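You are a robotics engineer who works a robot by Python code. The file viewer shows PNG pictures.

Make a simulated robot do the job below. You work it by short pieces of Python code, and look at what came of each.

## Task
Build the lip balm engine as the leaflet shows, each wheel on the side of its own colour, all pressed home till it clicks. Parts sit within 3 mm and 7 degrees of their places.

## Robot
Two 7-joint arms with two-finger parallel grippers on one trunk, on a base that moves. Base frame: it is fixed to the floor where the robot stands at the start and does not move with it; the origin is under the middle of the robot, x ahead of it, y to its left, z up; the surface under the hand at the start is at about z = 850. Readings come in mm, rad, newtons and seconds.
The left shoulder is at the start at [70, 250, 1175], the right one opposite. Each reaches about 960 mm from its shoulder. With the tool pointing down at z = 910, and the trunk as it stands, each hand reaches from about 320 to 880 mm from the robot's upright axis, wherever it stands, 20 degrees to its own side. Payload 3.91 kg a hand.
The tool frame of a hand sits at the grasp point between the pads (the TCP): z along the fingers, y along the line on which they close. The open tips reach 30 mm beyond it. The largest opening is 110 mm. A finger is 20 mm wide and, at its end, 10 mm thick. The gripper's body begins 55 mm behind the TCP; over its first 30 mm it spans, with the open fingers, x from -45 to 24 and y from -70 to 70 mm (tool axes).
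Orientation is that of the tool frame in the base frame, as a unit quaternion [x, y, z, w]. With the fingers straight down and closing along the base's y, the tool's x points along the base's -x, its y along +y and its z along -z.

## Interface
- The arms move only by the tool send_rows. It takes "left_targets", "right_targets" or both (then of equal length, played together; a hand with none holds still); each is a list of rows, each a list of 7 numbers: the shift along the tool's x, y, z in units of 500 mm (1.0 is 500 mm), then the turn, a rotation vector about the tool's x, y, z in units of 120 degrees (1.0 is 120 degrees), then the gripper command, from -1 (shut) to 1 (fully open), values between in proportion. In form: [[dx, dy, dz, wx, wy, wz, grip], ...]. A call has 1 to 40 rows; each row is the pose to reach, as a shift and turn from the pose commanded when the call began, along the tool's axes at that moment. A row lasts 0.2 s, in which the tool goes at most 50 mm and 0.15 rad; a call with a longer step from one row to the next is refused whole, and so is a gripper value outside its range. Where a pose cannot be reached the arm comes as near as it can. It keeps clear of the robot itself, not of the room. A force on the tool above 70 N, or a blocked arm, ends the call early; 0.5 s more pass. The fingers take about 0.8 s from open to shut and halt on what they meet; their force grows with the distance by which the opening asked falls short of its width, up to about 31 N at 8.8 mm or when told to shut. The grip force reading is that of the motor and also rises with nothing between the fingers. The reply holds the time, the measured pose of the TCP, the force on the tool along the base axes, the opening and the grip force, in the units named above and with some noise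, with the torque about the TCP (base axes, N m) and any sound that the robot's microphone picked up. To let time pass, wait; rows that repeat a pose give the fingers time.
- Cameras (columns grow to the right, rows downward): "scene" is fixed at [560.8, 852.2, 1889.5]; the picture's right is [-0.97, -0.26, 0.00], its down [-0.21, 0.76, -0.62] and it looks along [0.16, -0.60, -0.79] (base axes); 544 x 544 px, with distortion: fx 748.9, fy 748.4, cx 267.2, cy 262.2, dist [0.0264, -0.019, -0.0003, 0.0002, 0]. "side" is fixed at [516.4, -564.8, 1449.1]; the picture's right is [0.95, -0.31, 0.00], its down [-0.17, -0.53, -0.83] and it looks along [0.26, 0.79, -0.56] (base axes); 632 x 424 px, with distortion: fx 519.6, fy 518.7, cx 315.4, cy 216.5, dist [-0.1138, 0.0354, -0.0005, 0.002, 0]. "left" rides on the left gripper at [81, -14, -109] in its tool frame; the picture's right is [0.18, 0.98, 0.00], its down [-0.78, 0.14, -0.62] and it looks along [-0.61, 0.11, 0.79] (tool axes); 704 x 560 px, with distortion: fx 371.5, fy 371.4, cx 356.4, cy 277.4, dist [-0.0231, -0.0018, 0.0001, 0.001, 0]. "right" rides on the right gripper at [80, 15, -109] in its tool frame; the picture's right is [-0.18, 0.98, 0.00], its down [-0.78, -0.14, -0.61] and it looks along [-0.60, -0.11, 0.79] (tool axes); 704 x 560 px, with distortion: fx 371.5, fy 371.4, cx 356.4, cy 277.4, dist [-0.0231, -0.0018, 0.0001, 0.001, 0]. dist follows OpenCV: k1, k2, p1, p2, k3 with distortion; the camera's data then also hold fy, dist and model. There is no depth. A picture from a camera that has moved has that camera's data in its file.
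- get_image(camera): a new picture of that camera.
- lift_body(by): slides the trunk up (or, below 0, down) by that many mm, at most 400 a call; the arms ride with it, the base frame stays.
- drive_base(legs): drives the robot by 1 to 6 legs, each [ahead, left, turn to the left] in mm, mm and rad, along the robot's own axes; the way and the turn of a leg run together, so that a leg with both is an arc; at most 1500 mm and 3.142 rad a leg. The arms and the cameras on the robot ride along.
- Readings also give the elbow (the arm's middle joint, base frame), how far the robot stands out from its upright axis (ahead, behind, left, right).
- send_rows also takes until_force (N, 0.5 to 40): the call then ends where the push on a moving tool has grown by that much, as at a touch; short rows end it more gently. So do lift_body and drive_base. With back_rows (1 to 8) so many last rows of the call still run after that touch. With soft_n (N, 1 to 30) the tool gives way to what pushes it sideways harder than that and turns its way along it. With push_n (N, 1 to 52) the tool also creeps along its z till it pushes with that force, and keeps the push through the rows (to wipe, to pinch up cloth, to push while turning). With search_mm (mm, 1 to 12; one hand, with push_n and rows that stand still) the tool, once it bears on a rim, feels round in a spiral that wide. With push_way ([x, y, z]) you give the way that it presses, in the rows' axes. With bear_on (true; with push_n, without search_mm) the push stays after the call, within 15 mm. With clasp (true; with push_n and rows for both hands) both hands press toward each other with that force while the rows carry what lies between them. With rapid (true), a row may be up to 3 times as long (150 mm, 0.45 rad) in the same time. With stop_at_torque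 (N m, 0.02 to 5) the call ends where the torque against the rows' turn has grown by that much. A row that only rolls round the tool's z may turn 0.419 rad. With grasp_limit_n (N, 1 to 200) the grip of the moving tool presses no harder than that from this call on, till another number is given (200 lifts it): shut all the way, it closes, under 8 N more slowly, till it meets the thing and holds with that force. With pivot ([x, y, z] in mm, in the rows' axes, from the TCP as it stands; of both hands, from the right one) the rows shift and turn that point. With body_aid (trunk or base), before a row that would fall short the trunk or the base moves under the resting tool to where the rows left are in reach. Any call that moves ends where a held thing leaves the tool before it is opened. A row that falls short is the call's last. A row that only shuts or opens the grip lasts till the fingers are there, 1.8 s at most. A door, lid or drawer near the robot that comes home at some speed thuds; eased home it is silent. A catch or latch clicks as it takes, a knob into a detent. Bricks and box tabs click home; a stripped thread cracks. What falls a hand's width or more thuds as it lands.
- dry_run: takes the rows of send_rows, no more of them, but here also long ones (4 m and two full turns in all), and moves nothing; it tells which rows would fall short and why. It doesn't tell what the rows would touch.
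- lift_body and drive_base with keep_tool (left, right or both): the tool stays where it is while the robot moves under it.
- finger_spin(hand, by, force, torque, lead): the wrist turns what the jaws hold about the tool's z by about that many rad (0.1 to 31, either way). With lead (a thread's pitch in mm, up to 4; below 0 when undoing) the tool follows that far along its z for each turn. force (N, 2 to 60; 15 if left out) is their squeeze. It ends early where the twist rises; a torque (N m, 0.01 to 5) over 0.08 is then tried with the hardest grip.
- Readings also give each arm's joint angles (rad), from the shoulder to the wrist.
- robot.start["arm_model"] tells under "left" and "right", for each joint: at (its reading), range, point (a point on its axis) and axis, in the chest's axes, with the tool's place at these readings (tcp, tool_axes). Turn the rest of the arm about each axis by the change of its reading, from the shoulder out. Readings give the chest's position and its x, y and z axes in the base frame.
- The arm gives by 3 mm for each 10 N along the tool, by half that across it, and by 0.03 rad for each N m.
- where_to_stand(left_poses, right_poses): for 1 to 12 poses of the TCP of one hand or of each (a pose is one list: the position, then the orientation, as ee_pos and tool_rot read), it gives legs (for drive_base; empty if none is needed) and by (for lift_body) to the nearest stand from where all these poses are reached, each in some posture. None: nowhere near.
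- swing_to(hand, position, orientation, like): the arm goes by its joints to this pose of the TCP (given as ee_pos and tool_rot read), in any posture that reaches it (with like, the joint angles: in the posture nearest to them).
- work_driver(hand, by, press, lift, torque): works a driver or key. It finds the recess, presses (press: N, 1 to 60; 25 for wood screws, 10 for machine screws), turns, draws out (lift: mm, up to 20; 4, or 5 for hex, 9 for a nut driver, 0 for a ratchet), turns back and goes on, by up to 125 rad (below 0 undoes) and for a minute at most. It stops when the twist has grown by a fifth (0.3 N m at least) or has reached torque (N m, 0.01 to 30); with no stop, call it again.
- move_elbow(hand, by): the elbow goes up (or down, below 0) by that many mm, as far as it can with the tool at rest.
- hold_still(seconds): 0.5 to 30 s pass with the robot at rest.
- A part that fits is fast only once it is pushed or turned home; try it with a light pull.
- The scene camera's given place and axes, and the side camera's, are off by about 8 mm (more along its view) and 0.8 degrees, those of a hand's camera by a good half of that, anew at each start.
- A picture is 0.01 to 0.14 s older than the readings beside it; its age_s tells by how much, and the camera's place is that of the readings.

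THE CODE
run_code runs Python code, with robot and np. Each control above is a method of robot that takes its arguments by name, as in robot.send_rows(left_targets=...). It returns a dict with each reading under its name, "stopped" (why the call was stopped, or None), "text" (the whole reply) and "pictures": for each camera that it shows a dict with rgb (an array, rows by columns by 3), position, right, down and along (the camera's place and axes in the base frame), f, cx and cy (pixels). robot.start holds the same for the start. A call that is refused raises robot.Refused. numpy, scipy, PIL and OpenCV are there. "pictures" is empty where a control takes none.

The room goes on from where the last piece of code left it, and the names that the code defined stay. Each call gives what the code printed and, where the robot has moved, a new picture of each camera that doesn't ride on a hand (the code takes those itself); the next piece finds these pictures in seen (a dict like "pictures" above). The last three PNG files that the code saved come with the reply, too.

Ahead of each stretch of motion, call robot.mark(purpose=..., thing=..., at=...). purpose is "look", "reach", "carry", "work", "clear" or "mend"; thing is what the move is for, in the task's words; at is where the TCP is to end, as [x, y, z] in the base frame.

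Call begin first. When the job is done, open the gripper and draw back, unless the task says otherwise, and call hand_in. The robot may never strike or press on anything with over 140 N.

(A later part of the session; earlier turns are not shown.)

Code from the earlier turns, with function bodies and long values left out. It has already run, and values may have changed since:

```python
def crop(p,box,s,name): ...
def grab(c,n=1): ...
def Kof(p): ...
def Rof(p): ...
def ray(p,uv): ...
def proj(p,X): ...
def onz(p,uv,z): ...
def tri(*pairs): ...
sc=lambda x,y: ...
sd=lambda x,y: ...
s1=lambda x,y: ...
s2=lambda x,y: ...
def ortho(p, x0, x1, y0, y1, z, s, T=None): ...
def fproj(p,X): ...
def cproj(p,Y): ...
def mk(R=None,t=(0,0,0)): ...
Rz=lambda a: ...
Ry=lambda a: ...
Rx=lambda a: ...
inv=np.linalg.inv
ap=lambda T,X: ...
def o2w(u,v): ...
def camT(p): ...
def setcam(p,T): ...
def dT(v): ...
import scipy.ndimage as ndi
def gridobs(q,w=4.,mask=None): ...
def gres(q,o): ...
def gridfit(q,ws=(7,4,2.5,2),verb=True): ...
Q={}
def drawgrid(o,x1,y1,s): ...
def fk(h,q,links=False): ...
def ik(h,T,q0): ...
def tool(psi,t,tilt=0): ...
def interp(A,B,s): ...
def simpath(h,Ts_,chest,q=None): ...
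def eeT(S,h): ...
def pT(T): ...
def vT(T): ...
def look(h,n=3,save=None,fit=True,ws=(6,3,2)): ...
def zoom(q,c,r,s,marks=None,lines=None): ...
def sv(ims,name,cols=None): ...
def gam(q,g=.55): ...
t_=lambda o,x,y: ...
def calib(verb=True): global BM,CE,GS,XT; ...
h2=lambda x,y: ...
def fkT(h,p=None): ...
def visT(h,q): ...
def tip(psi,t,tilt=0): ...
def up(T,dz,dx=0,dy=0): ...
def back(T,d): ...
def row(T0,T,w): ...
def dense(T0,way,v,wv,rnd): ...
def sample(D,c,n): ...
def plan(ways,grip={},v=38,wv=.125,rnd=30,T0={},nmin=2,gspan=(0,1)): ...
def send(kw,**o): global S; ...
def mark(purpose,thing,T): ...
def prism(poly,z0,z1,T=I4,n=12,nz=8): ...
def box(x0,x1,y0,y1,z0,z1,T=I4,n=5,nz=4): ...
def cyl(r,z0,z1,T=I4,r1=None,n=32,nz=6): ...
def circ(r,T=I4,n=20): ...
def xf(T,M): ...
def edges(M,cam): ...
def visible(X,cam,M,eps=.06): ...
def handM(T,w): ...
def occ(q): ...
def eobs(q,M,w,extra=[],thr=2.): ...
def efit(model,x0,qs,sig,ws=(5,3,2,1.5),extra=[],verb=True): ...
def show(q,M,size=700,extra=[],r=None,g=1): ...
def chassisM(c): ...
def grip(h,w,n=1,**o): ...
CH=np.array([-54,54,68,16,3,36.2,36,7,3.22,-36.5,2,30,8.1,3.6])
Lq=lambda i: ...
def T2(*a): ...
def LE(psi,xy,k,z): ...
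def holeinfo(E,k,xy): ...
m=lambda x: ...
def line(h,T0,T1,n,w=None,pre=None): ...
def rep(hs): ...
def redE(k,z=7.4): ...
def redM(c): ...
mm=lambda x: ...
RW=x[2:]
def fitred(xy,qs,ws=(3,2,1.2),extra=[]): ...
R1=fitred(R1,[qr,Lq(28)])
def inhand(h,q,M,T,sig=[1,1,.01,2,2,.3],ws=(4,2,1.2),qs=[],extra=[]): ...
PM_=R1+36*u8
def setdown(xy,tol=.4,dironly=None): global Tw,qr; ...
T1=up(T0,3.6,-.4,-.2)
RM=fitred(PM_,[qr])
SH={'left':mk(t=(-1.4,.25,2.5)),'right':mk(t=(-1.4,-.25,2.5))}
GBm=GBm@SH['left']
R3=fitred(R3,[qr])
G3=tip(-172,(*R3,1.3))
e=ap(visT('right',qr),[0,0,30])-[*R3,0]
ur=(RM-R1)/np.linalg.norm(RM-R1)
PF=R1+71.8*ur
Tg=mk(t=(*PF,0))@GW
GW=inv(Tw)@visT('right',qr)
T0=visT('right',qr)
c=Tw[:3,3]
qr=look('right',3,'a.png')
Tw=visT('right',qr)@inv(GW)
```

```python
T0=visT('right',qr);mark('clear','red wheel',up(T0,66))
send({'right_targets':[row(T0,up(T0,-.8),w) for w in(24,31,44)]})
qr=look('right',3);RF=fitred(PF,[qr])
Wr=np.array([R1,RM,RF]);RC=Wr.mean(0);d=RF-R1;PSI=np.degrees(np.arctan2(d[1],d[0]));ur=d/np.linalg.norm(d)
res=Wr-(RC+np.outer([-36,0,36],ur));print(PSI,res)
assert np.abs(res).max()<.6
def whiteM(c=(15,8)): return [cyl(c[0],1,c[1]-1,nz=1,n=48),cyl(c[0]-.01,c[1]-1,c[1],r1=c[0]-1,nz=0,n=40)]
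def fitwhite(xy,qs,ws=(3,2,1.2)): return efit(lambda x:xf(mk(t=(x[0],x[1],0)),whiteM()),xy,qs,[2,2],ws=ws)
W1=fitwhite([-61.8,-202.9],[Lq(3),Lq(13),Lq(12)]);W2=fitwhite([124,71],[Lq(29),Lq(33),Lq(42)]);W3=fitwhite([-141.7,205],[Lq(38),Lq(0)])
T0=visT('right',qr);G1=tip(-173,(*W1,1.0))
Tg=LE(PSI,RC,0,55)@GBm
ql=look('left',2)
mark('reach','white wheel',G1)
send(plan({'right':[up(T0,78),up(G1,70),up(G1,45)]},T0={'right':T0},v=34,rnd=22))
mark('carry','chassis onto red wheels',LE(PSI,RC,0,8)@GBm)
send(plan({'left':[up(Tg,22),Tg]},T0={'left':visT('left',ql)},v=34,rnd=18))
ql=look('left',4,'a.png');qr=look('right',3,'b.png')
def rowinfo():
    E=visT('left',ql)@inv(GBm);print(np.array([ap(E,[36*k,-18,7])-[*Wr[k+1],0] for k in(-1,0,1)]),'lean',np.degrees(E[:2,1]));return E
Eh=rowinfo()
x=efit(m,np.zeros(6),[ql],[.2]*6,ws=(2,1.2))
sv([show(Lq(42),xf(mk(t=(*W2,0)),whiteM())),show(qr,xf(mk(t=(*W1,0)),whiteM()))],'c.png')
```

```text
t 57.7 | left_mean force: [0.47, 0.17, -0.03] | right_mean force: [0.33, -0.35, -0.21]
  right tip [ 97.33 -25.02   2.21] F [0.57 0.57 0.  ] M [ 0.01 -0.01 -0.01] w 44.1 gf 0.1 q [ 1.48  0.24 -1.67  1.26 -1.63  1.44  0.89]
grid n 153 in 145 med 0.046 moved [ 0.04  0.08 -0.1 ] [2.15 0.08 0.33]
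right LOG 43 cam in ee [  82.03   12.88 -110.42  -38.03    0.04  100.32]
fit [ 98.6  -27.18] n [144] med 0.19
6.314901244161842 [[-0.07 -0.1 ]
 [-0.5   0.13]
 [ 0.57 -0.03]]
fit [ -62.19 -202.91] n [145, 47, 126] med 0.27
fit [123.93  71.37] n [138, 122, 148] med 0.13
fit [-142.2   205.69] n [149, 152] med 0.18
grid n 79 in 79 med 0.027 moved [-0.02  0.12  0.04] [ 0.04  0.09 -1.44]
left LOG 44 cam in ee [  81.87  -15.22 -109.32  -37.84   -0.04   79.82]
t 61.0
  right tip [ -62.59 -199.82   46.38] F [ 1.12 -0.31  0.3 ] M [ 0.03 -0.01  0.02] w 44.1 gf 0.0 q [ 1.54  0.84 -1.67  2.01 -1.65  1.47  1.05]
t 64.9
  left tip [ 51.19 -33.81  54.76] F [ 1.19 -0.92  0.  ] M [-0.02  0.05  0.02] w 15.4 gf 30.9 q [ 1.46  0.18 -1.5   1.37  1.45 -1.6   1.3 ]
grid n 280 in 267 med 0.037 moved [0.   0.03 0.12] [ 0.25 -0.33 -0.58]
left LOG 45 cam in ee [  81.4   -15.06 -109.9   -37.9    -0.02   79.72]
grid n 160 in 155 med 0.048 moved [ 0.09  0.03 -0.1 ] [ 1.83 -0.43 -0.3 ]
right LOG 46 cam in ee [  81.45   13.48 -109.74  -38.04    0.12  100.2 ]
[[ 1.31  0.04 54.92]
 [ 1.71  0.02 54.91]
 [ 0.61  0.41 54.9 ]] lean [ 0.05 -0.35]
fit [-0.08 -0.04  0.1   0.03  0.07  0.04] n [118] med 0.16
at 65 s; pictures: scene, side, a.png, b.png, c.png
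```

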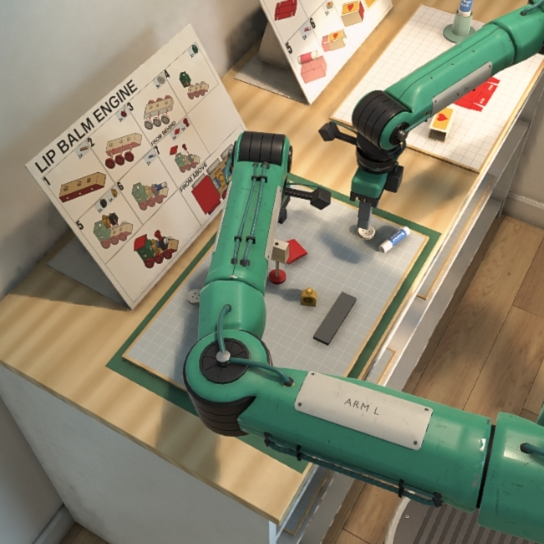

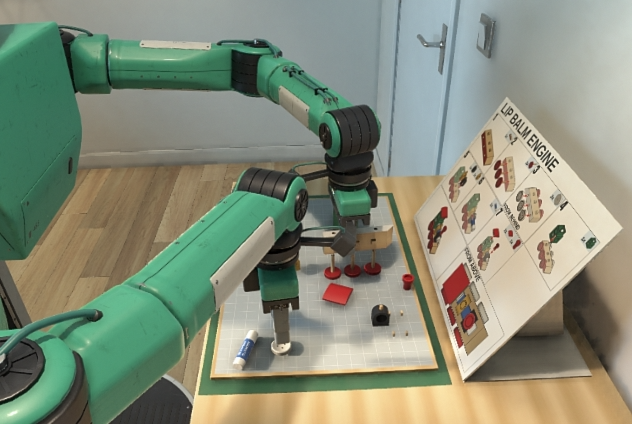

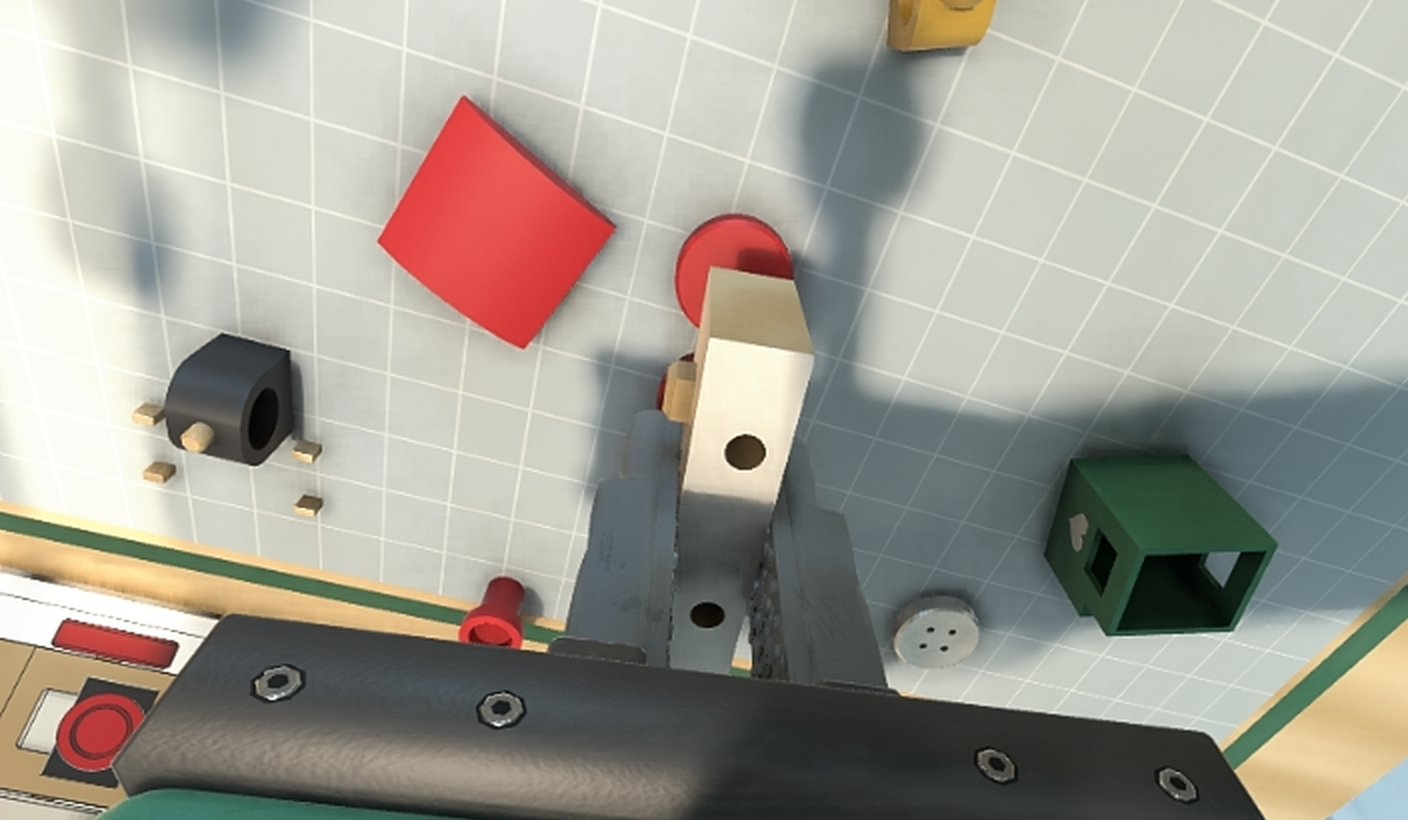

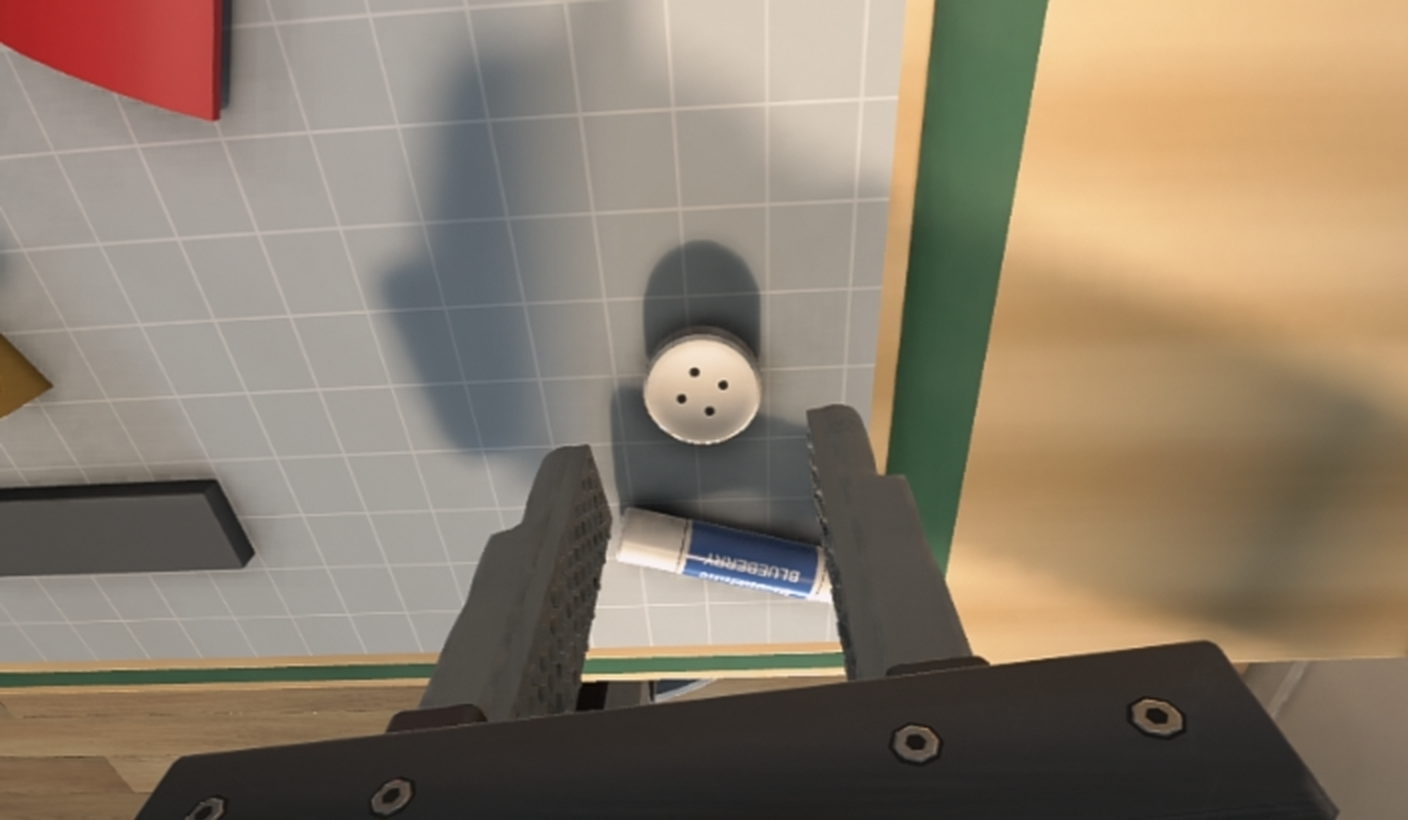

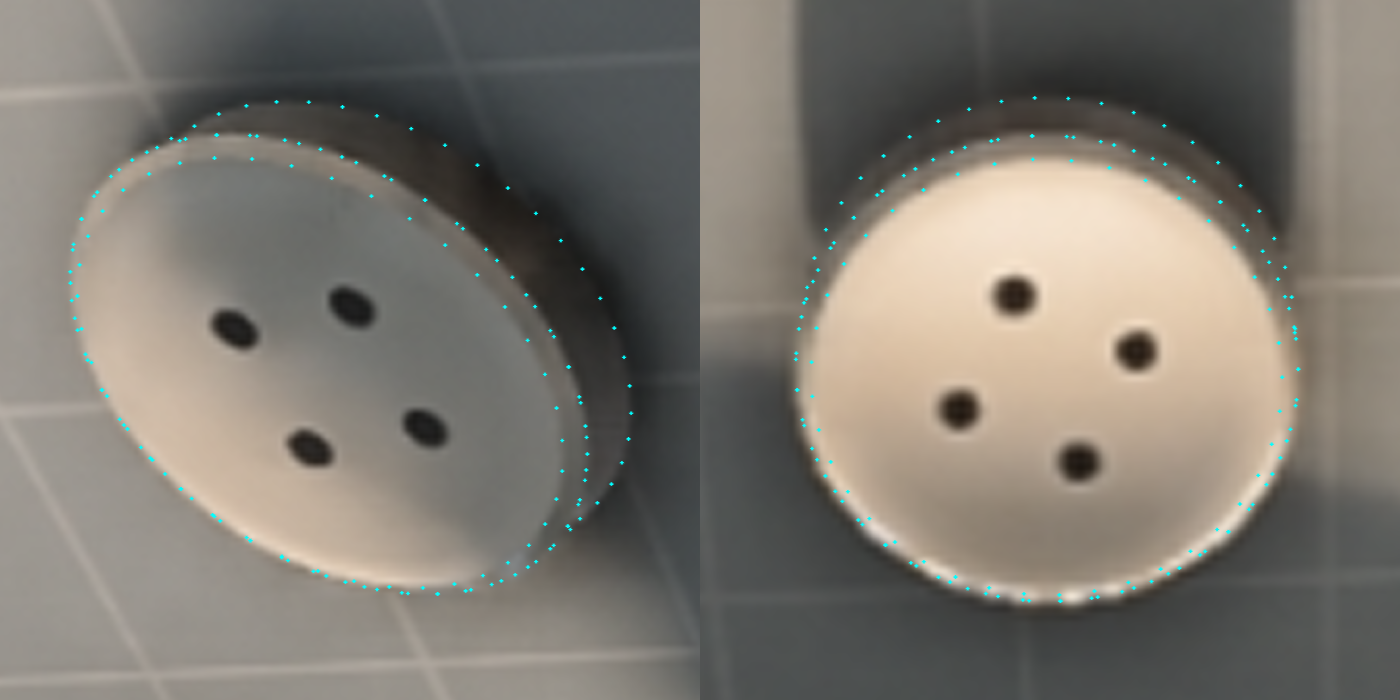

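```python
for it in range(3):
    send(line('left',visT('left',ql),LE(PSI,RC,0,52-it*.7)@GBm,2 if it==0 else 1))
    ql=look('left',3);Eh=rowinfo()
    ok=np.linalg.norm(ap(Eh,[0,-18,7])[:2]-RC)<.6
    if ok: break
if ok:
    mark('work','red wheels',LE(PSI,RC,0,8)@GBm)
    T0=visT('left',ql);e=RC-ap(Eh,[0,-18,7])[:2]
    send(line('left',T0,up(T0,-15,e[0]*.6,e[1]*.6),6),until_force=3)
    ql=look('left',3,'a.png');Eh=rowinfo()
def fix(c,n=3): return setcam(grab(c,n),camT(Q[c]))
qs_=fix('side');sv(zoom(qs_,(355,255),50,8),'b.png')
```

```text
t 65.8
  left tip [ 49.76 -31.95  51.25] F [-0.53 -0.35 -0.3 ] M [-0.03  0.04  0.01] w 15.4 gf 31.8 q [ 1.45  0.19 -1.5   1.38  1.44 -1.59  1.29]
grid n 263 in 252 med 0.038 moved [ 0.01 -0.03  0.09] [-1.28 -1.15 -0.77]
left LOG 47 cam in ee [  81.43  -12.76 -110.34  -37.94    0.11   79.7 ]
[[-0.42  0.34 51.02]
 [ 0.03 -0.18 51.05]
 [-1.01 -0.29 51.08]] lean [-0.05  0.03]
t 67.4
  left tip [ 51.29 -33.87  35.02] F [-0.41 -0.01 -0.8 ] M [ 0.04 -0.01  0.  ] w 15.4 gf 31.1 q [ 1.43  0.19 -1.51  1.37  1.42 -1.57  1.28]
grid n 238 in 230 med 0.033 moved [-0.11  0.12  0.13] [ 0.61 -0.79 -1.6 ]
left LOG 48 cam in ee [  80.09  -15.76 -108.44  -37.83   -0.11   79.76]
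[[ 0.54  0.68 35.83]
 [ 1.    0.17 35.87]
 [-0.05  0.06 35.91]] lean [-0.06 -0.01]
at 68 s; pictures: scene, side, a.png, b.png
```

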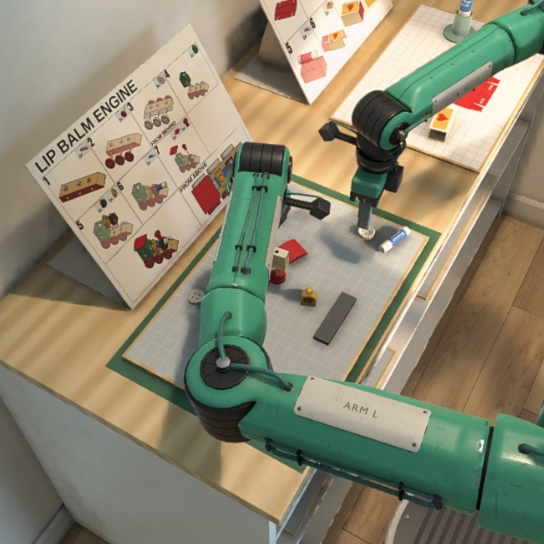

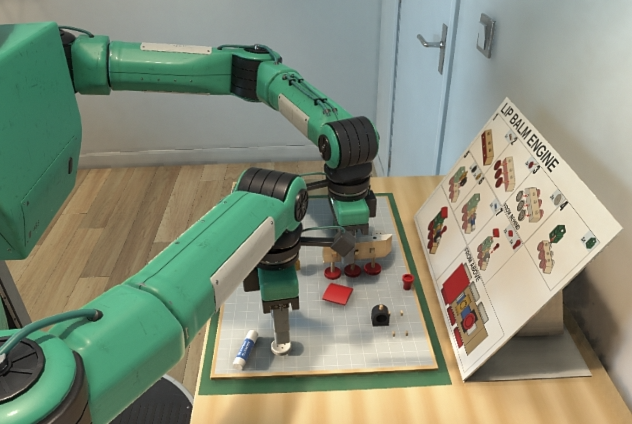

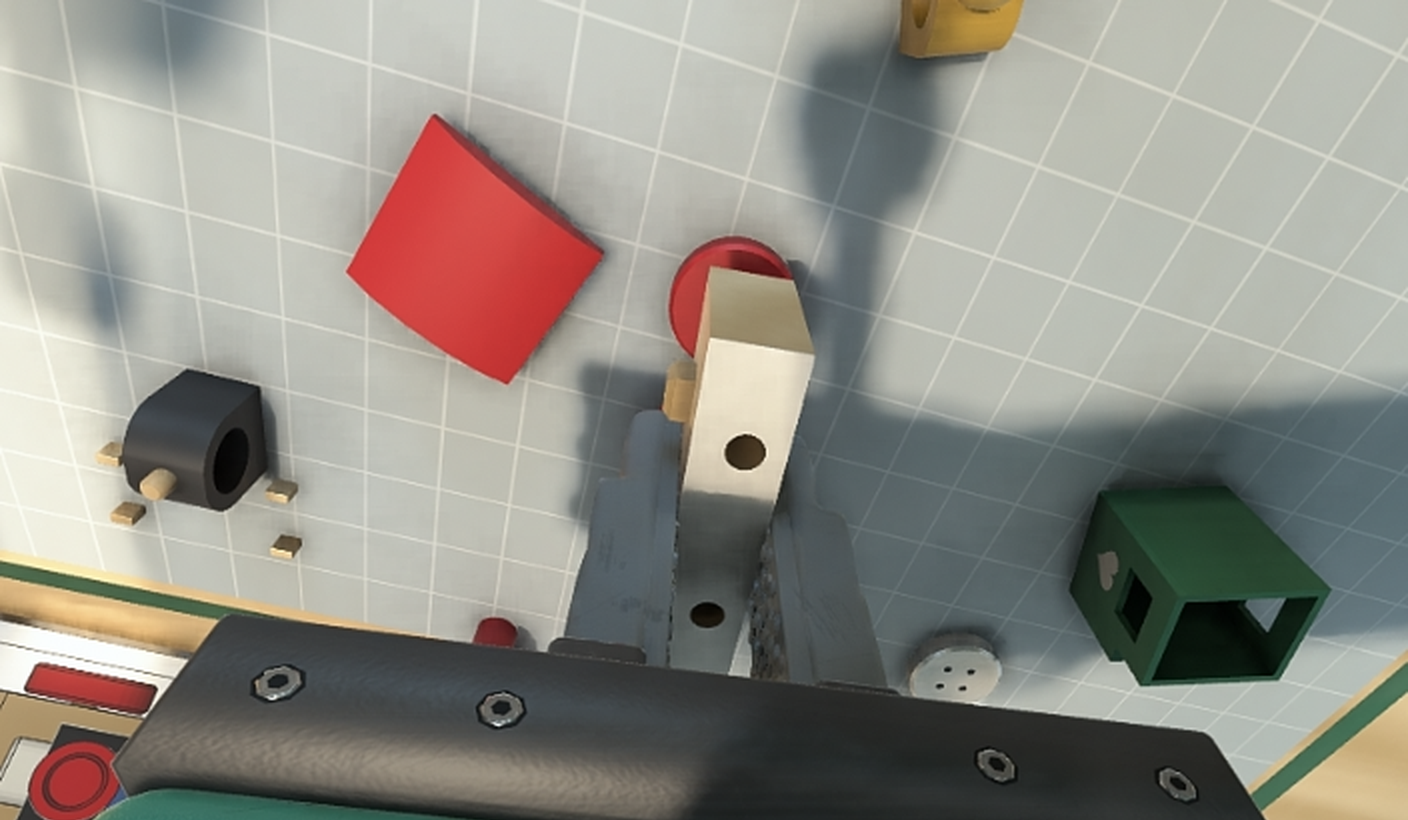

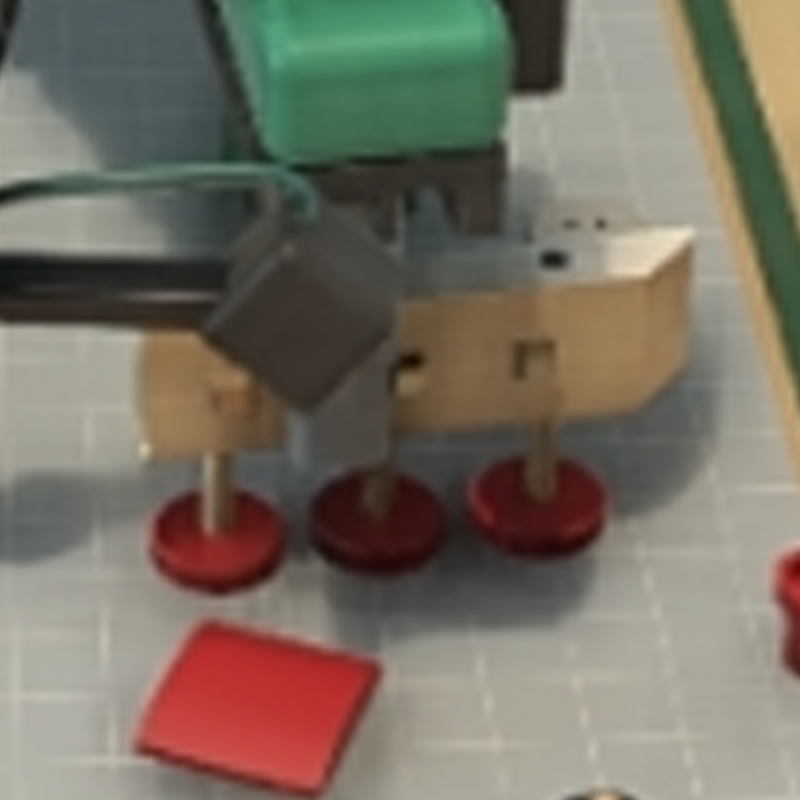

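```python
T0=visT('left',ql)
send(line('left',T0,up(T0,-40),10),until_force=20)
ql=look('left',3,'a.png');Eh=rowinfo()
x=efit(m,np.zeros(6),[ql],[.2]*6,ws=(2,1.2))
```

```text
t 70.3 | stopped in row 10 (left hand): the force on the tool changed by as much as was asked; the commanded pose now lies on the row's line, as far along as the tool got
  left tip [ 51.48 -34.11   7.59] F [ 0.4  -0.31  3.4 ] M [0.01 0.04 0.01] w 15.4 gf 31.0 q [ 1.39  0.18 -1.52  1.35  1.39 -1.54  1.27]
grid n 174 in 163 med 0.032 moved [-0.06  0.04 -0.01] [ 0.31 -0.72 -0.98]
left LOG 49 cam in ee [  81.    -15.81 -109.35  -37.88    0.02   79.82]
[[ 1.19  0.    7.88]
 [ 1.64 -0.51  7.92]
 [ 0.6  -0.62  7.96]] lean [-0.07  0.01]
fit [ 0.   -0.13  0.14  0.07  0.11  0.09] n [116] med 0.19
at 70 s; pictures: scene, side, a.png
```

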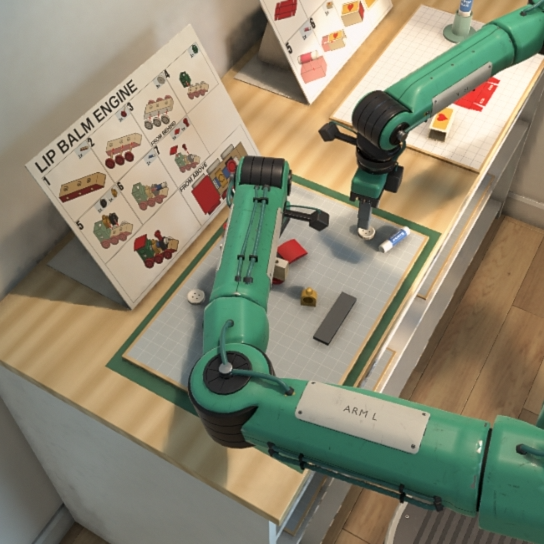

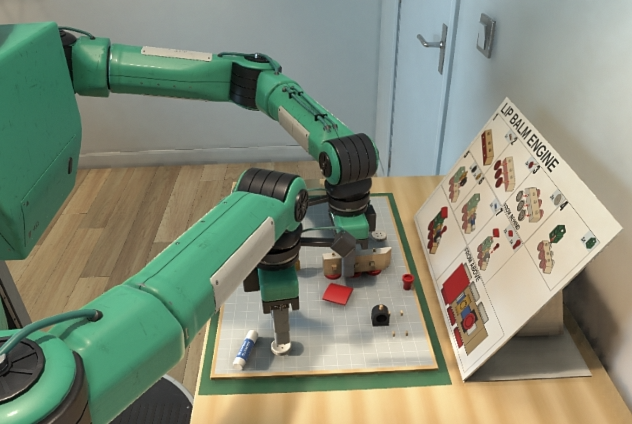

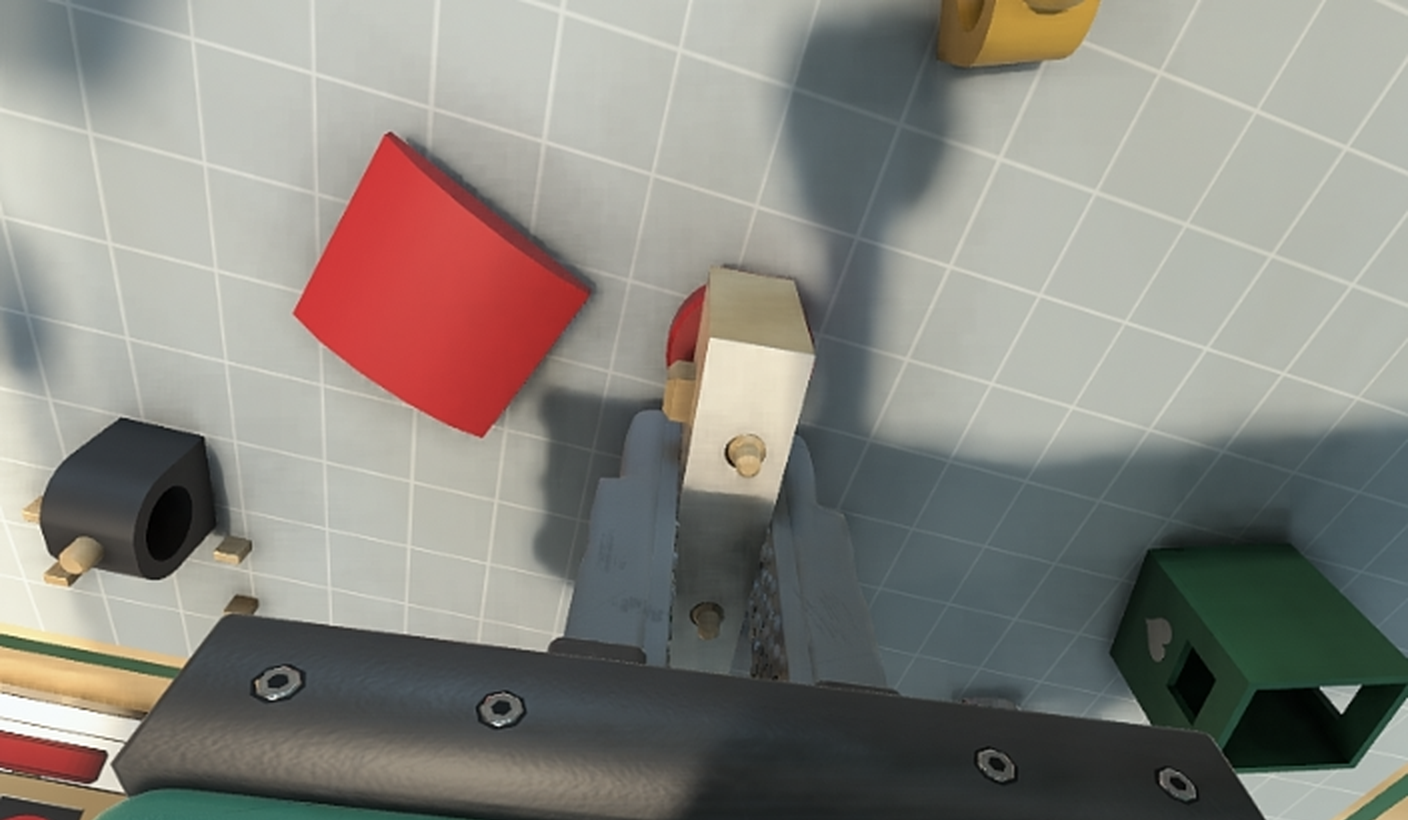

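```python
def dots(q,T,z=8.05):
    # centre of the four button holes, in the plane of the wheel's face
    o=ortho(q,-11,11,-11,11,z,10,T).astype(float).mean(2);o=o/ndi.median_filter(o[::4,::4],15).repeat(4,0).repeat(4,1)[:o.shape[0],:o.shape[1]]
    lab,n=ndi.label(o<.6);pp=[]
    for i in range(1,n+1):
        a=(lab==i).sum();c=np.array(ndi.center_of_mass(lab==i))
        if 200<a<1000: pp.append(11-c/10)
    pp=np.array(pp);assert len(pp)==4,pp
    c=pp.mean(0);d=pp-c;ang=np.degrees(np.angle(((d[:,0]+1j*d[:,1])**4).sum())/4)
    print('dots centre',c,'radius',np.linalg.norm(d,axis=1),'ang',ang.round(1));return T@mk(Rz(ang),(*c,0))
W1=dots(qr,mk(t=(*W1,0)))[:2,3];W3=dots(Lq(38),mk(t=(*W3,0)))[:2,3]
for i in(29,33,42): dots(Lq(i),mk(t=(*W2,0)))
T0=visT('left',ql);mark('clear','chassis',up(T0,65))
send({'left_targets':[row(T0,up(T0,z),w) for z,w in[(0,13),(0,19),(1,28),(2,36)]]})
G3=tip(6,(*W3,1.0));G1=tip(-173,(*W1,1.0))
mark('reach','white wheel',G3)
T0=up(T0,2);qr=look('right',2)
send(plan({'left':[up(T0,72),up(G3,75),up(G3,40)],'right':[up(G1,20),G1]},{'left':44},T0={'left':T0,'right':visT('right',qr)},v=34,rnd=20,gspan=(.2,.7)))
ql=look('left',3,'a.png');qr=look('right',3)
W3=dots(ql,mk(t=(*W3,0)))[:2,3];print(ap(visT('left',ql),[0,0,30])-[*W3,0],ap(visT('right',qr),[0,0,30])-[*W1,0])
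```

```text
dots centre [ 0.41 -0.08] radius [5.64 5.6  5.61 5.64] ang 16.8
dots centre [ 0.44 -0.38] radius [5.65 5.63 5.64 5.67] ang -44.4
dots centre [0.25 0.37] radius [5.59 5.61 5.62 5.64] ang -37.3
Traceback (most recent call last):
  File "code41", line 13, in <module>
    for i in(29,33,42): dots(Lq(i),mk(t=(*W2,0)))
                        ~~~~^^^^^^^^^^^^^^^^^^^^^
  File "code41", line 9, in dots
    pp=np.array(pp);assert len(pp)==4,pp
                           ^^^^^^^^^^
AssertionError: [[ 9.84 10.3 ]
 [ 4.55 -4.1 ]
 [ 3.52  3.77]
 [-3.32 -5.13]
 [-4.36  2.73]]
at 70 s; pictures: none, as the robot has not moved
```

```python
def dots(q,T,z=7.2):
    o=ortho(q,-11,11,-11,11,z,10,T).astype(float).mean(2);o=o/ndi.median_filter(o[::4,::4],15).repeat(4,0).repeat(4,1)[:o.shape[0],:o.shape[1]]
    lab,n=ndi.label(o<.6);pp=[]
    for i in range(1,n+1):
        a=(lab==i).sum();c=11-np.array(ndi.center_of_mass(lab==i))/10
        if 200<a<1000 and np.hypot(*c)<9: pp.append(c)
    pp=np.array(pp);assert len(pp)==4,pp
    c=pp.mean(0);d=pp-c;ang=np.degrees(np.angle(((d[:,0]+1j*d[:,1])**4).sum())/4)
    print('dots centre',c,'radius',np.linalg.norm(d,axis=1),'ang',ang.round(1));return T@mk(Rz(ang),(*c,0))
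for z in(7.0,7.3):
    for i in(29,33,42,45): dots(Lq(i),mk(t=(*W2,0)),z)
```

```text
dots centre [-0.06 -0.09] radius [5.62 5.65 5.65 5.67] ang -37.3
dots centre [-0.06  0.18] radius [5.65 5.66 5.66 5.66] ang -37.5
dots centre [-0.09  0.19] radius [5.65 5.65 5.67 5.66] ang -37.7
dots centre [0.15 0.14] radius [5.65 5.65 5.62 5.69] ang -37.6
dots centre [0.04 0.04] radius [5.61 5.64 5.64 5.66] ang -37.3
dots centre [-0.01 -0.07] radius [5.64 5.64 5.64 5.65] ang -37.5
dots centre [ 0.04 -0.04] radius [5.63 5.64 5.66 5.64] ang -37.7
dots centre [-0.09 -0.07] radius [5.64 5.65 5.61 5.69] ang -37.6
at 70 s; pictures: none, as the robot has not moved
```

```python
W1=dots(qr,mk(t=(*W1,0)))[:2,3];W3=dots(Lq(38),mk(t=(*W3,0)))[:2,3]
T0=visT('left',ql);mark('clear','chassis',up(T0,65))
send({'left_targets':[row(T0,up(T0,z),w) for z,w in[(0,13),(0,19),(1,28),(2,36)]]})
G3=tip(6,(*W3,1.0));G1=tip(-173,(*W1,1.0))
mark('reach','white wheel',G3)
T0=up(T0,1.5);qr=look('right',2)
send(plan({'left':[up(T0,72),up(G3,75),up(G3,40)],'right':[up(G1,20),G1]},{'left':44},T0={'left':T0,'right':visT('right',qr)},v=34,rnd=20,gspan=(.2,.7)))
ql=look('left',3,'a.png');qr=look('right',3)
W3=dots(ql,mk(t=(*W3,0)))[:2,3];print(ap(visT('left',ql),[0,0,30])-[*W3,0],ap(visT('right',qr),[0,0,30])-[*W1,0])
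```

```text
dots centre [-0.4   0.04] radius [5.67 5.63 5.64 5.67] ang 16.9
dots centre [-0.42  0.41] radius [5.68 5.65 5.66 5.69] ang -44.3
t 72.0
  left tip [ 50.32 -33.33   8.54] F [-0.6  -0.48  0.2 ] M [0.01 0.03 0.04] w 36.4 gf 0.1 q [ 1.39  0.18 -1.52  1.36  1.38 -1.54  1.28]
grid n 158 in 154 med 0.044 moved [ 0.07  0.11 -0.16] [ 2.68 -0.27 -0.48]
right LOG 50 cam in ee [  82.21   13.16 -110.04  -38.04    0.09  100.28]
t 75.7
  left tip [-143.22  207.01   39.23] F [0.07 0.12 0.8 ] M [-0.02 -0.05  0.02] w 44.4 gf 0.1 q [ 1.33  0.93 -1.46  2.26  1.41 -1.59  1.43]
  right tip [ -62.93 -200.58    0.37] F [-0.2   0.36 -0.7 ] M [-0.01 -0.01 -0.05] w 44.1 gf 0.0 q [ 1.47  0.83 -1.7   1.99 -1.72  1.41  1.06]
grid n 152 in 138 med 0.038 moved [-0.11  0.11  0.09] [-2.19 -0.38 -2.  ]
left LOG 51 cam in ee [  80.17  -13.03 -108.69  -37.75   -0.02   79.71]
grid n 122 in 117 med 0.04 moved [ 0.02  0.13 -0.07] [ 1.18 -0.26 -0.94]
right LOG 52 cam in ee [  81.14   14.9  -108.8   -37.93   -0.04  100.26]
dots centre [-0.03 -0.07] radius [5.68 5.65 5.69 5.62] ang -44.2
[-1.67 -0.76 40.75] [-0.01  0.82  0.92]
at 76 s; pictures: scene, side, a.png
```

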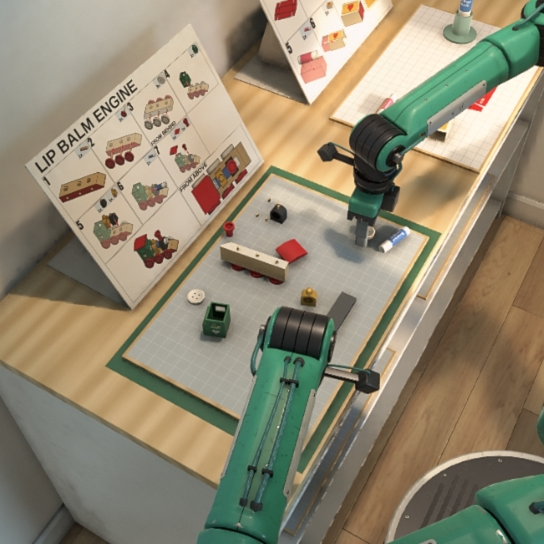

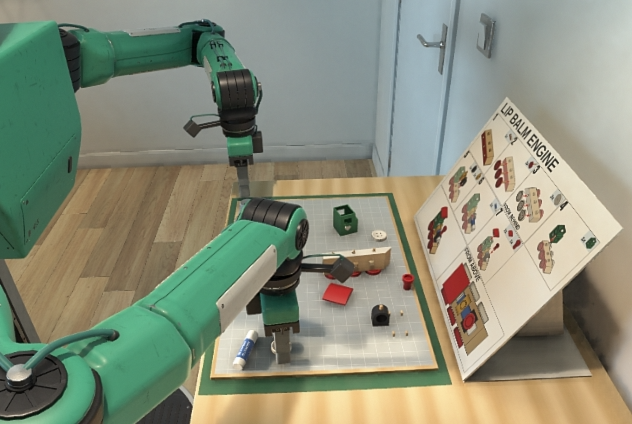

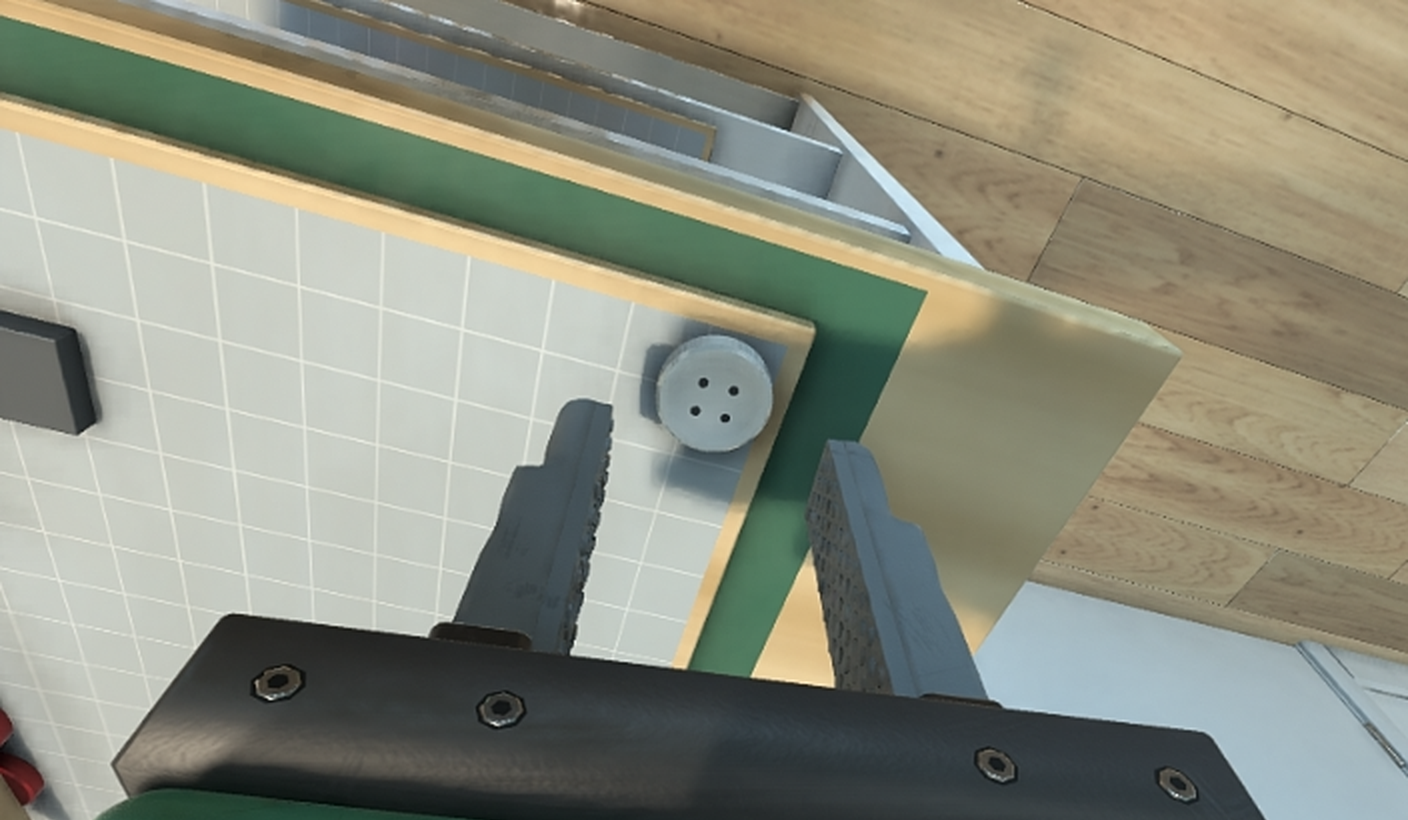

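```python
grip('right',0)
qr=look('right',3)
Tw=mk(t=dots(qr,mk(t=(*W1,0)))[:3,3]);inhand('right',qr,whiteM(),Tw,sig=[1,1,.01,.5,.5,.05],ws=(1.5,1));GWr=inv(Tw)@visT('right',qr)
AX=lambda k:ap(Eh,[36*k,18,7])[:2]
T0=visT('right',qr);Tg=mk(t=(*AX(1),0))@GWr;G3=tip(6,(*W3,1.2))
mark('carry','white wheel',up(Tg,44.5))
send(plan({'right':[up(T0,88),up(Tg,92),up(Tg,82)],'left':[up(G3,20),G3]},T0={'right':T0,'left':visT('left',ql)},v=34,rnd=30))
qr=look('right',4,'a.png');ql=look('left',3)
print(ap(visT('left',ql),[0,0,30])-[*W3,0])
Tw=visT('right',qr)@inv(GWr);dots(qr,Tw)
exw=xf(Tw,whiteM())
reds=sum([redE(k,7.9) for k in(-1,0,1)],[])
x=efit(lambda x:xf(Eh@dT(x),chassisM(CH)[:4]),np.zeros(6),[qr],[.05,1,.05,1,.02,1],ws=(3,2,1.2),extra=exw+xf(Eh,reds));Eh=Eh@dT(x)
def fitspig(q,k,extra=[]):
    xy=efit(lambda x:xf(mk(t=(x[0],x[1],0)),[cyl(1.95,44.6,48.4,n=14,nz=6),cyl(2.9,44,44.5,n=16,nz=0)]),AX(k),[q],[.3,.3],ws=(1.5,1),extra=extra+xf(Eh,chassisM(CH)[:1]));print('spigot-hole',xy-AX(k));return xy
SP=fitspig(qr,1,exw)
sv([show(qr,xf(Eh,chassisM(CH)+reds),extra=exw,g=.7),show(qr,xf(mk(t=(*SP,0)),[cyl(1.95,44.6,48.4,n=14,nz=6),cyl(2.9,44,44.5,n=16,nz=0)]),extra=exw,g=.7)],'b.png')
```

```text
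t 76.5 | left_mean force: [0.28, -0.23, 0.03] | right_mean force: [-0.15, -0.21, -0.2]
  right tip [ -60.32 -199.6     1.58] F [-0.39 -0.11 -0.3 ] M [ 0.    0.02 -0.01] w 29.0 gf 31.2 q [ 1.47  0.82 -1.7   1.99 -1.72  1.42  1.06]
grid n 124 in 117 med 0.042 moved [ 0.06  0.06 -0.04] [2.42 0.89 0.56]
right LOG 53 cam in ee [  83.1    14.78 -108.58  -38.03    0.05  100.21]
dots centre [0.23 1.07] radius [5.71 5.7  5.75 5.69] ang 16.6
fit [ 0.13  1.54 -0.   -0.19  0.03  0.03] n [115] med 0.19
part [ -62.14 -201.85    0.03    0.13    1.54    0.  ] in hand [  -0.73   -0.35   31.56 -179.55   -1.59    6.88]
t 80.1
  right tip [ 97.4  -24.58  85.5 ] F [ 0.37 -1.35 -0.1 ] M [0.01 0.04 0.  ] w 29.0 gf 31.2 q [ 1.58  0.26 -1.61  1.28 -1.55  1.54  0.91]
  left tip [-139.87  206.04    0.03] F [-0.46 -0.96  0.2 ] M [-0.01  0.02  0.01] w 44.4 gf 0.1 q [ 1.27  0.93 -1.52  2.23  1.31 -1.53  1.41]
grid n 366 in 358 med 0.06 moved [ 0.11  0.12 -0.12] [ 3.03 -1.52  0.11]
right LOG 54 cam in ee [  81.44   12.52 -110.29  -38.11    0.05  100.31]
grid n 91 in 77 med 0.044 moved [-0.02  0.1   0.15] [ 0.21 -1.09 -1.23]
left LOG 55 cam in ee [  80.76  -14.46 -109.82  -37.93   -0.09   79.74]
[0.69 0.47 0.38]
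dots centre [-0. -0.] radius [5.7  5.68 5.73 5.7 ] ang 16.6
fit [ 0.02 -0.19 -0.02 -0.39  0.   -1.33] n [143] med 0.14
fit [ 99.11 -26.36] n [49] med 0.16
spigot-hole [0.48 0.28]
at 80 s; pictures: scene, side, a.png, b.png
```

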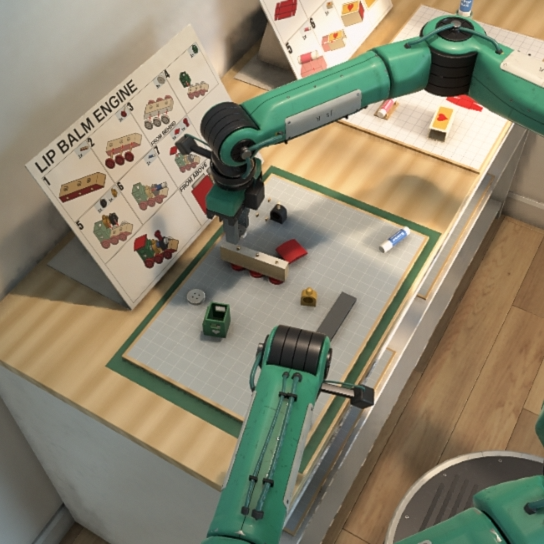

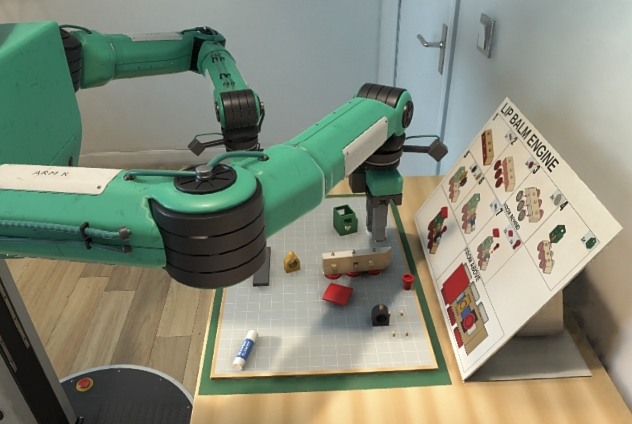

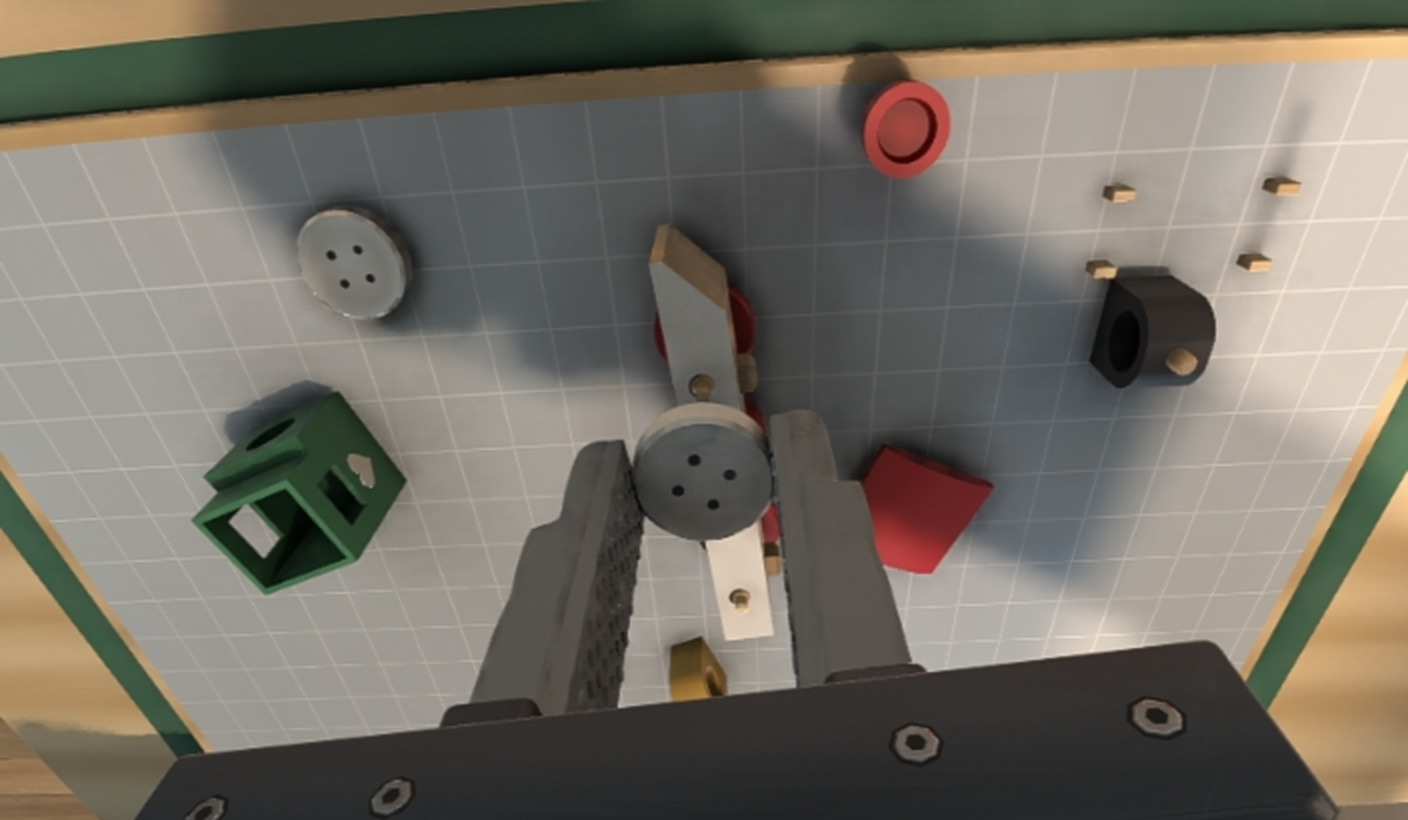

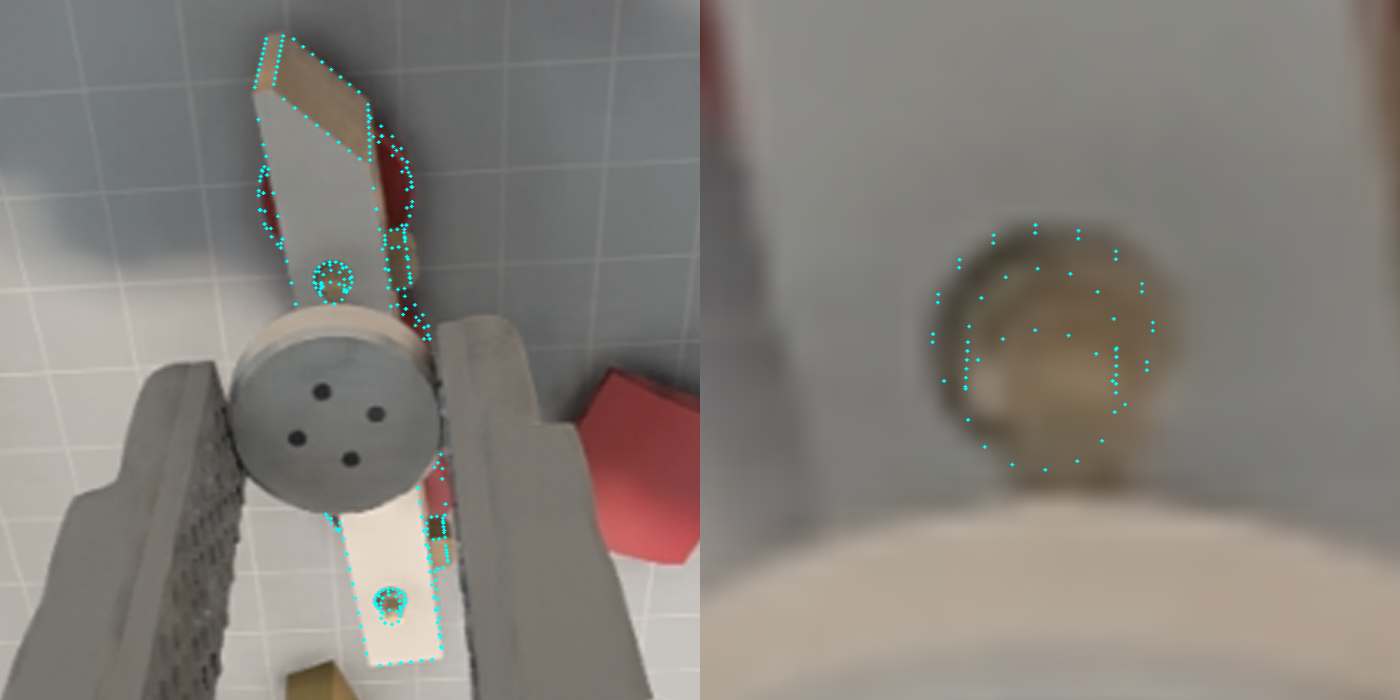

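```python
def dots2(q,T,z=7.2):
    o=ortho(q,-11,11,-11,11,z,10,T).astype(float).mean(2);o=o/ndi.gaussian_filter(ndi.grey_closing(o,41),6)
    lab,n=ndi.label(o<.6);pp=[];wt=np.clip(.85-o,0,.35)
    for i in range(1,n+1):
        mk_=ndi.binary_dilation(lab==i,iterations=6);a=(lab==i).sum();c=11-np.array(ndi.center_of_mass(wt*mk_))/10
        if 200<a<1000 and np.hypot(*c)<9: pp.append(c)
    pp=np.array(pp);assert len(pp)==4,pp
    c=pp.mean(0);d=pp-c;return c,np.sqrt((d**2).mean(0)*2)
for i in(46,50,52,53): print(i,*[np.round(v*100) for v in dots2(Lq(i),mk(t=(*W1,0)))],ap(visT('right',Lq(i)),[0,0,30]),pT(visT('right',Lq(i)))[3:])
print(54,*[np.round(v*100) for v in dots2(qr,Tw)])
for i,T in[(52,mk(t=(*W1,0))),(53,visT('right',Lq(53))@inv(GWr)),(54,Tw)]:
    efit(lambda x:xf(T@dT(x),whiteM()),np.zeros(6),[Lq(i)],[3,3,.01,3,3,3],ws=(1.5,1,1))
sv([zoom(gam(Lq(i),.7),(352,235),45,7) for i in(52,53,54)],'a.png')
```

```text
46 [-1.  0.] [568. 563.] [ -61.5  -204.36   45.51] [-179.88    0.01    7.39]
50 [-2. -1.] [567. 565.] [ -61.39 -204.15   44.96] [-179.89    0.02    7.4 ]
52 [-1.  1.] [567. 565.] [ -62.19 -202.14    0.92] [-179.84    0.07    6.9 ]
53 [ 21. 107.] [570. 573.] [ -61.37 -202.1     1.59] [179.67  -0.01   6.89]
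54 [-1. -0.] [571. 572.]
fit [0.06 0.49 0.   0.05 0.   0.27] n [145] med 0.09
fit [ 0.11  0.03  0.    1.01 -0.08  1.79] n [118] med 0.09
fit [-0.02 -0.54 -0.    0.82 -0.1   1.21] n [122] med 0.14
at 80 s; pictures: a.png
```

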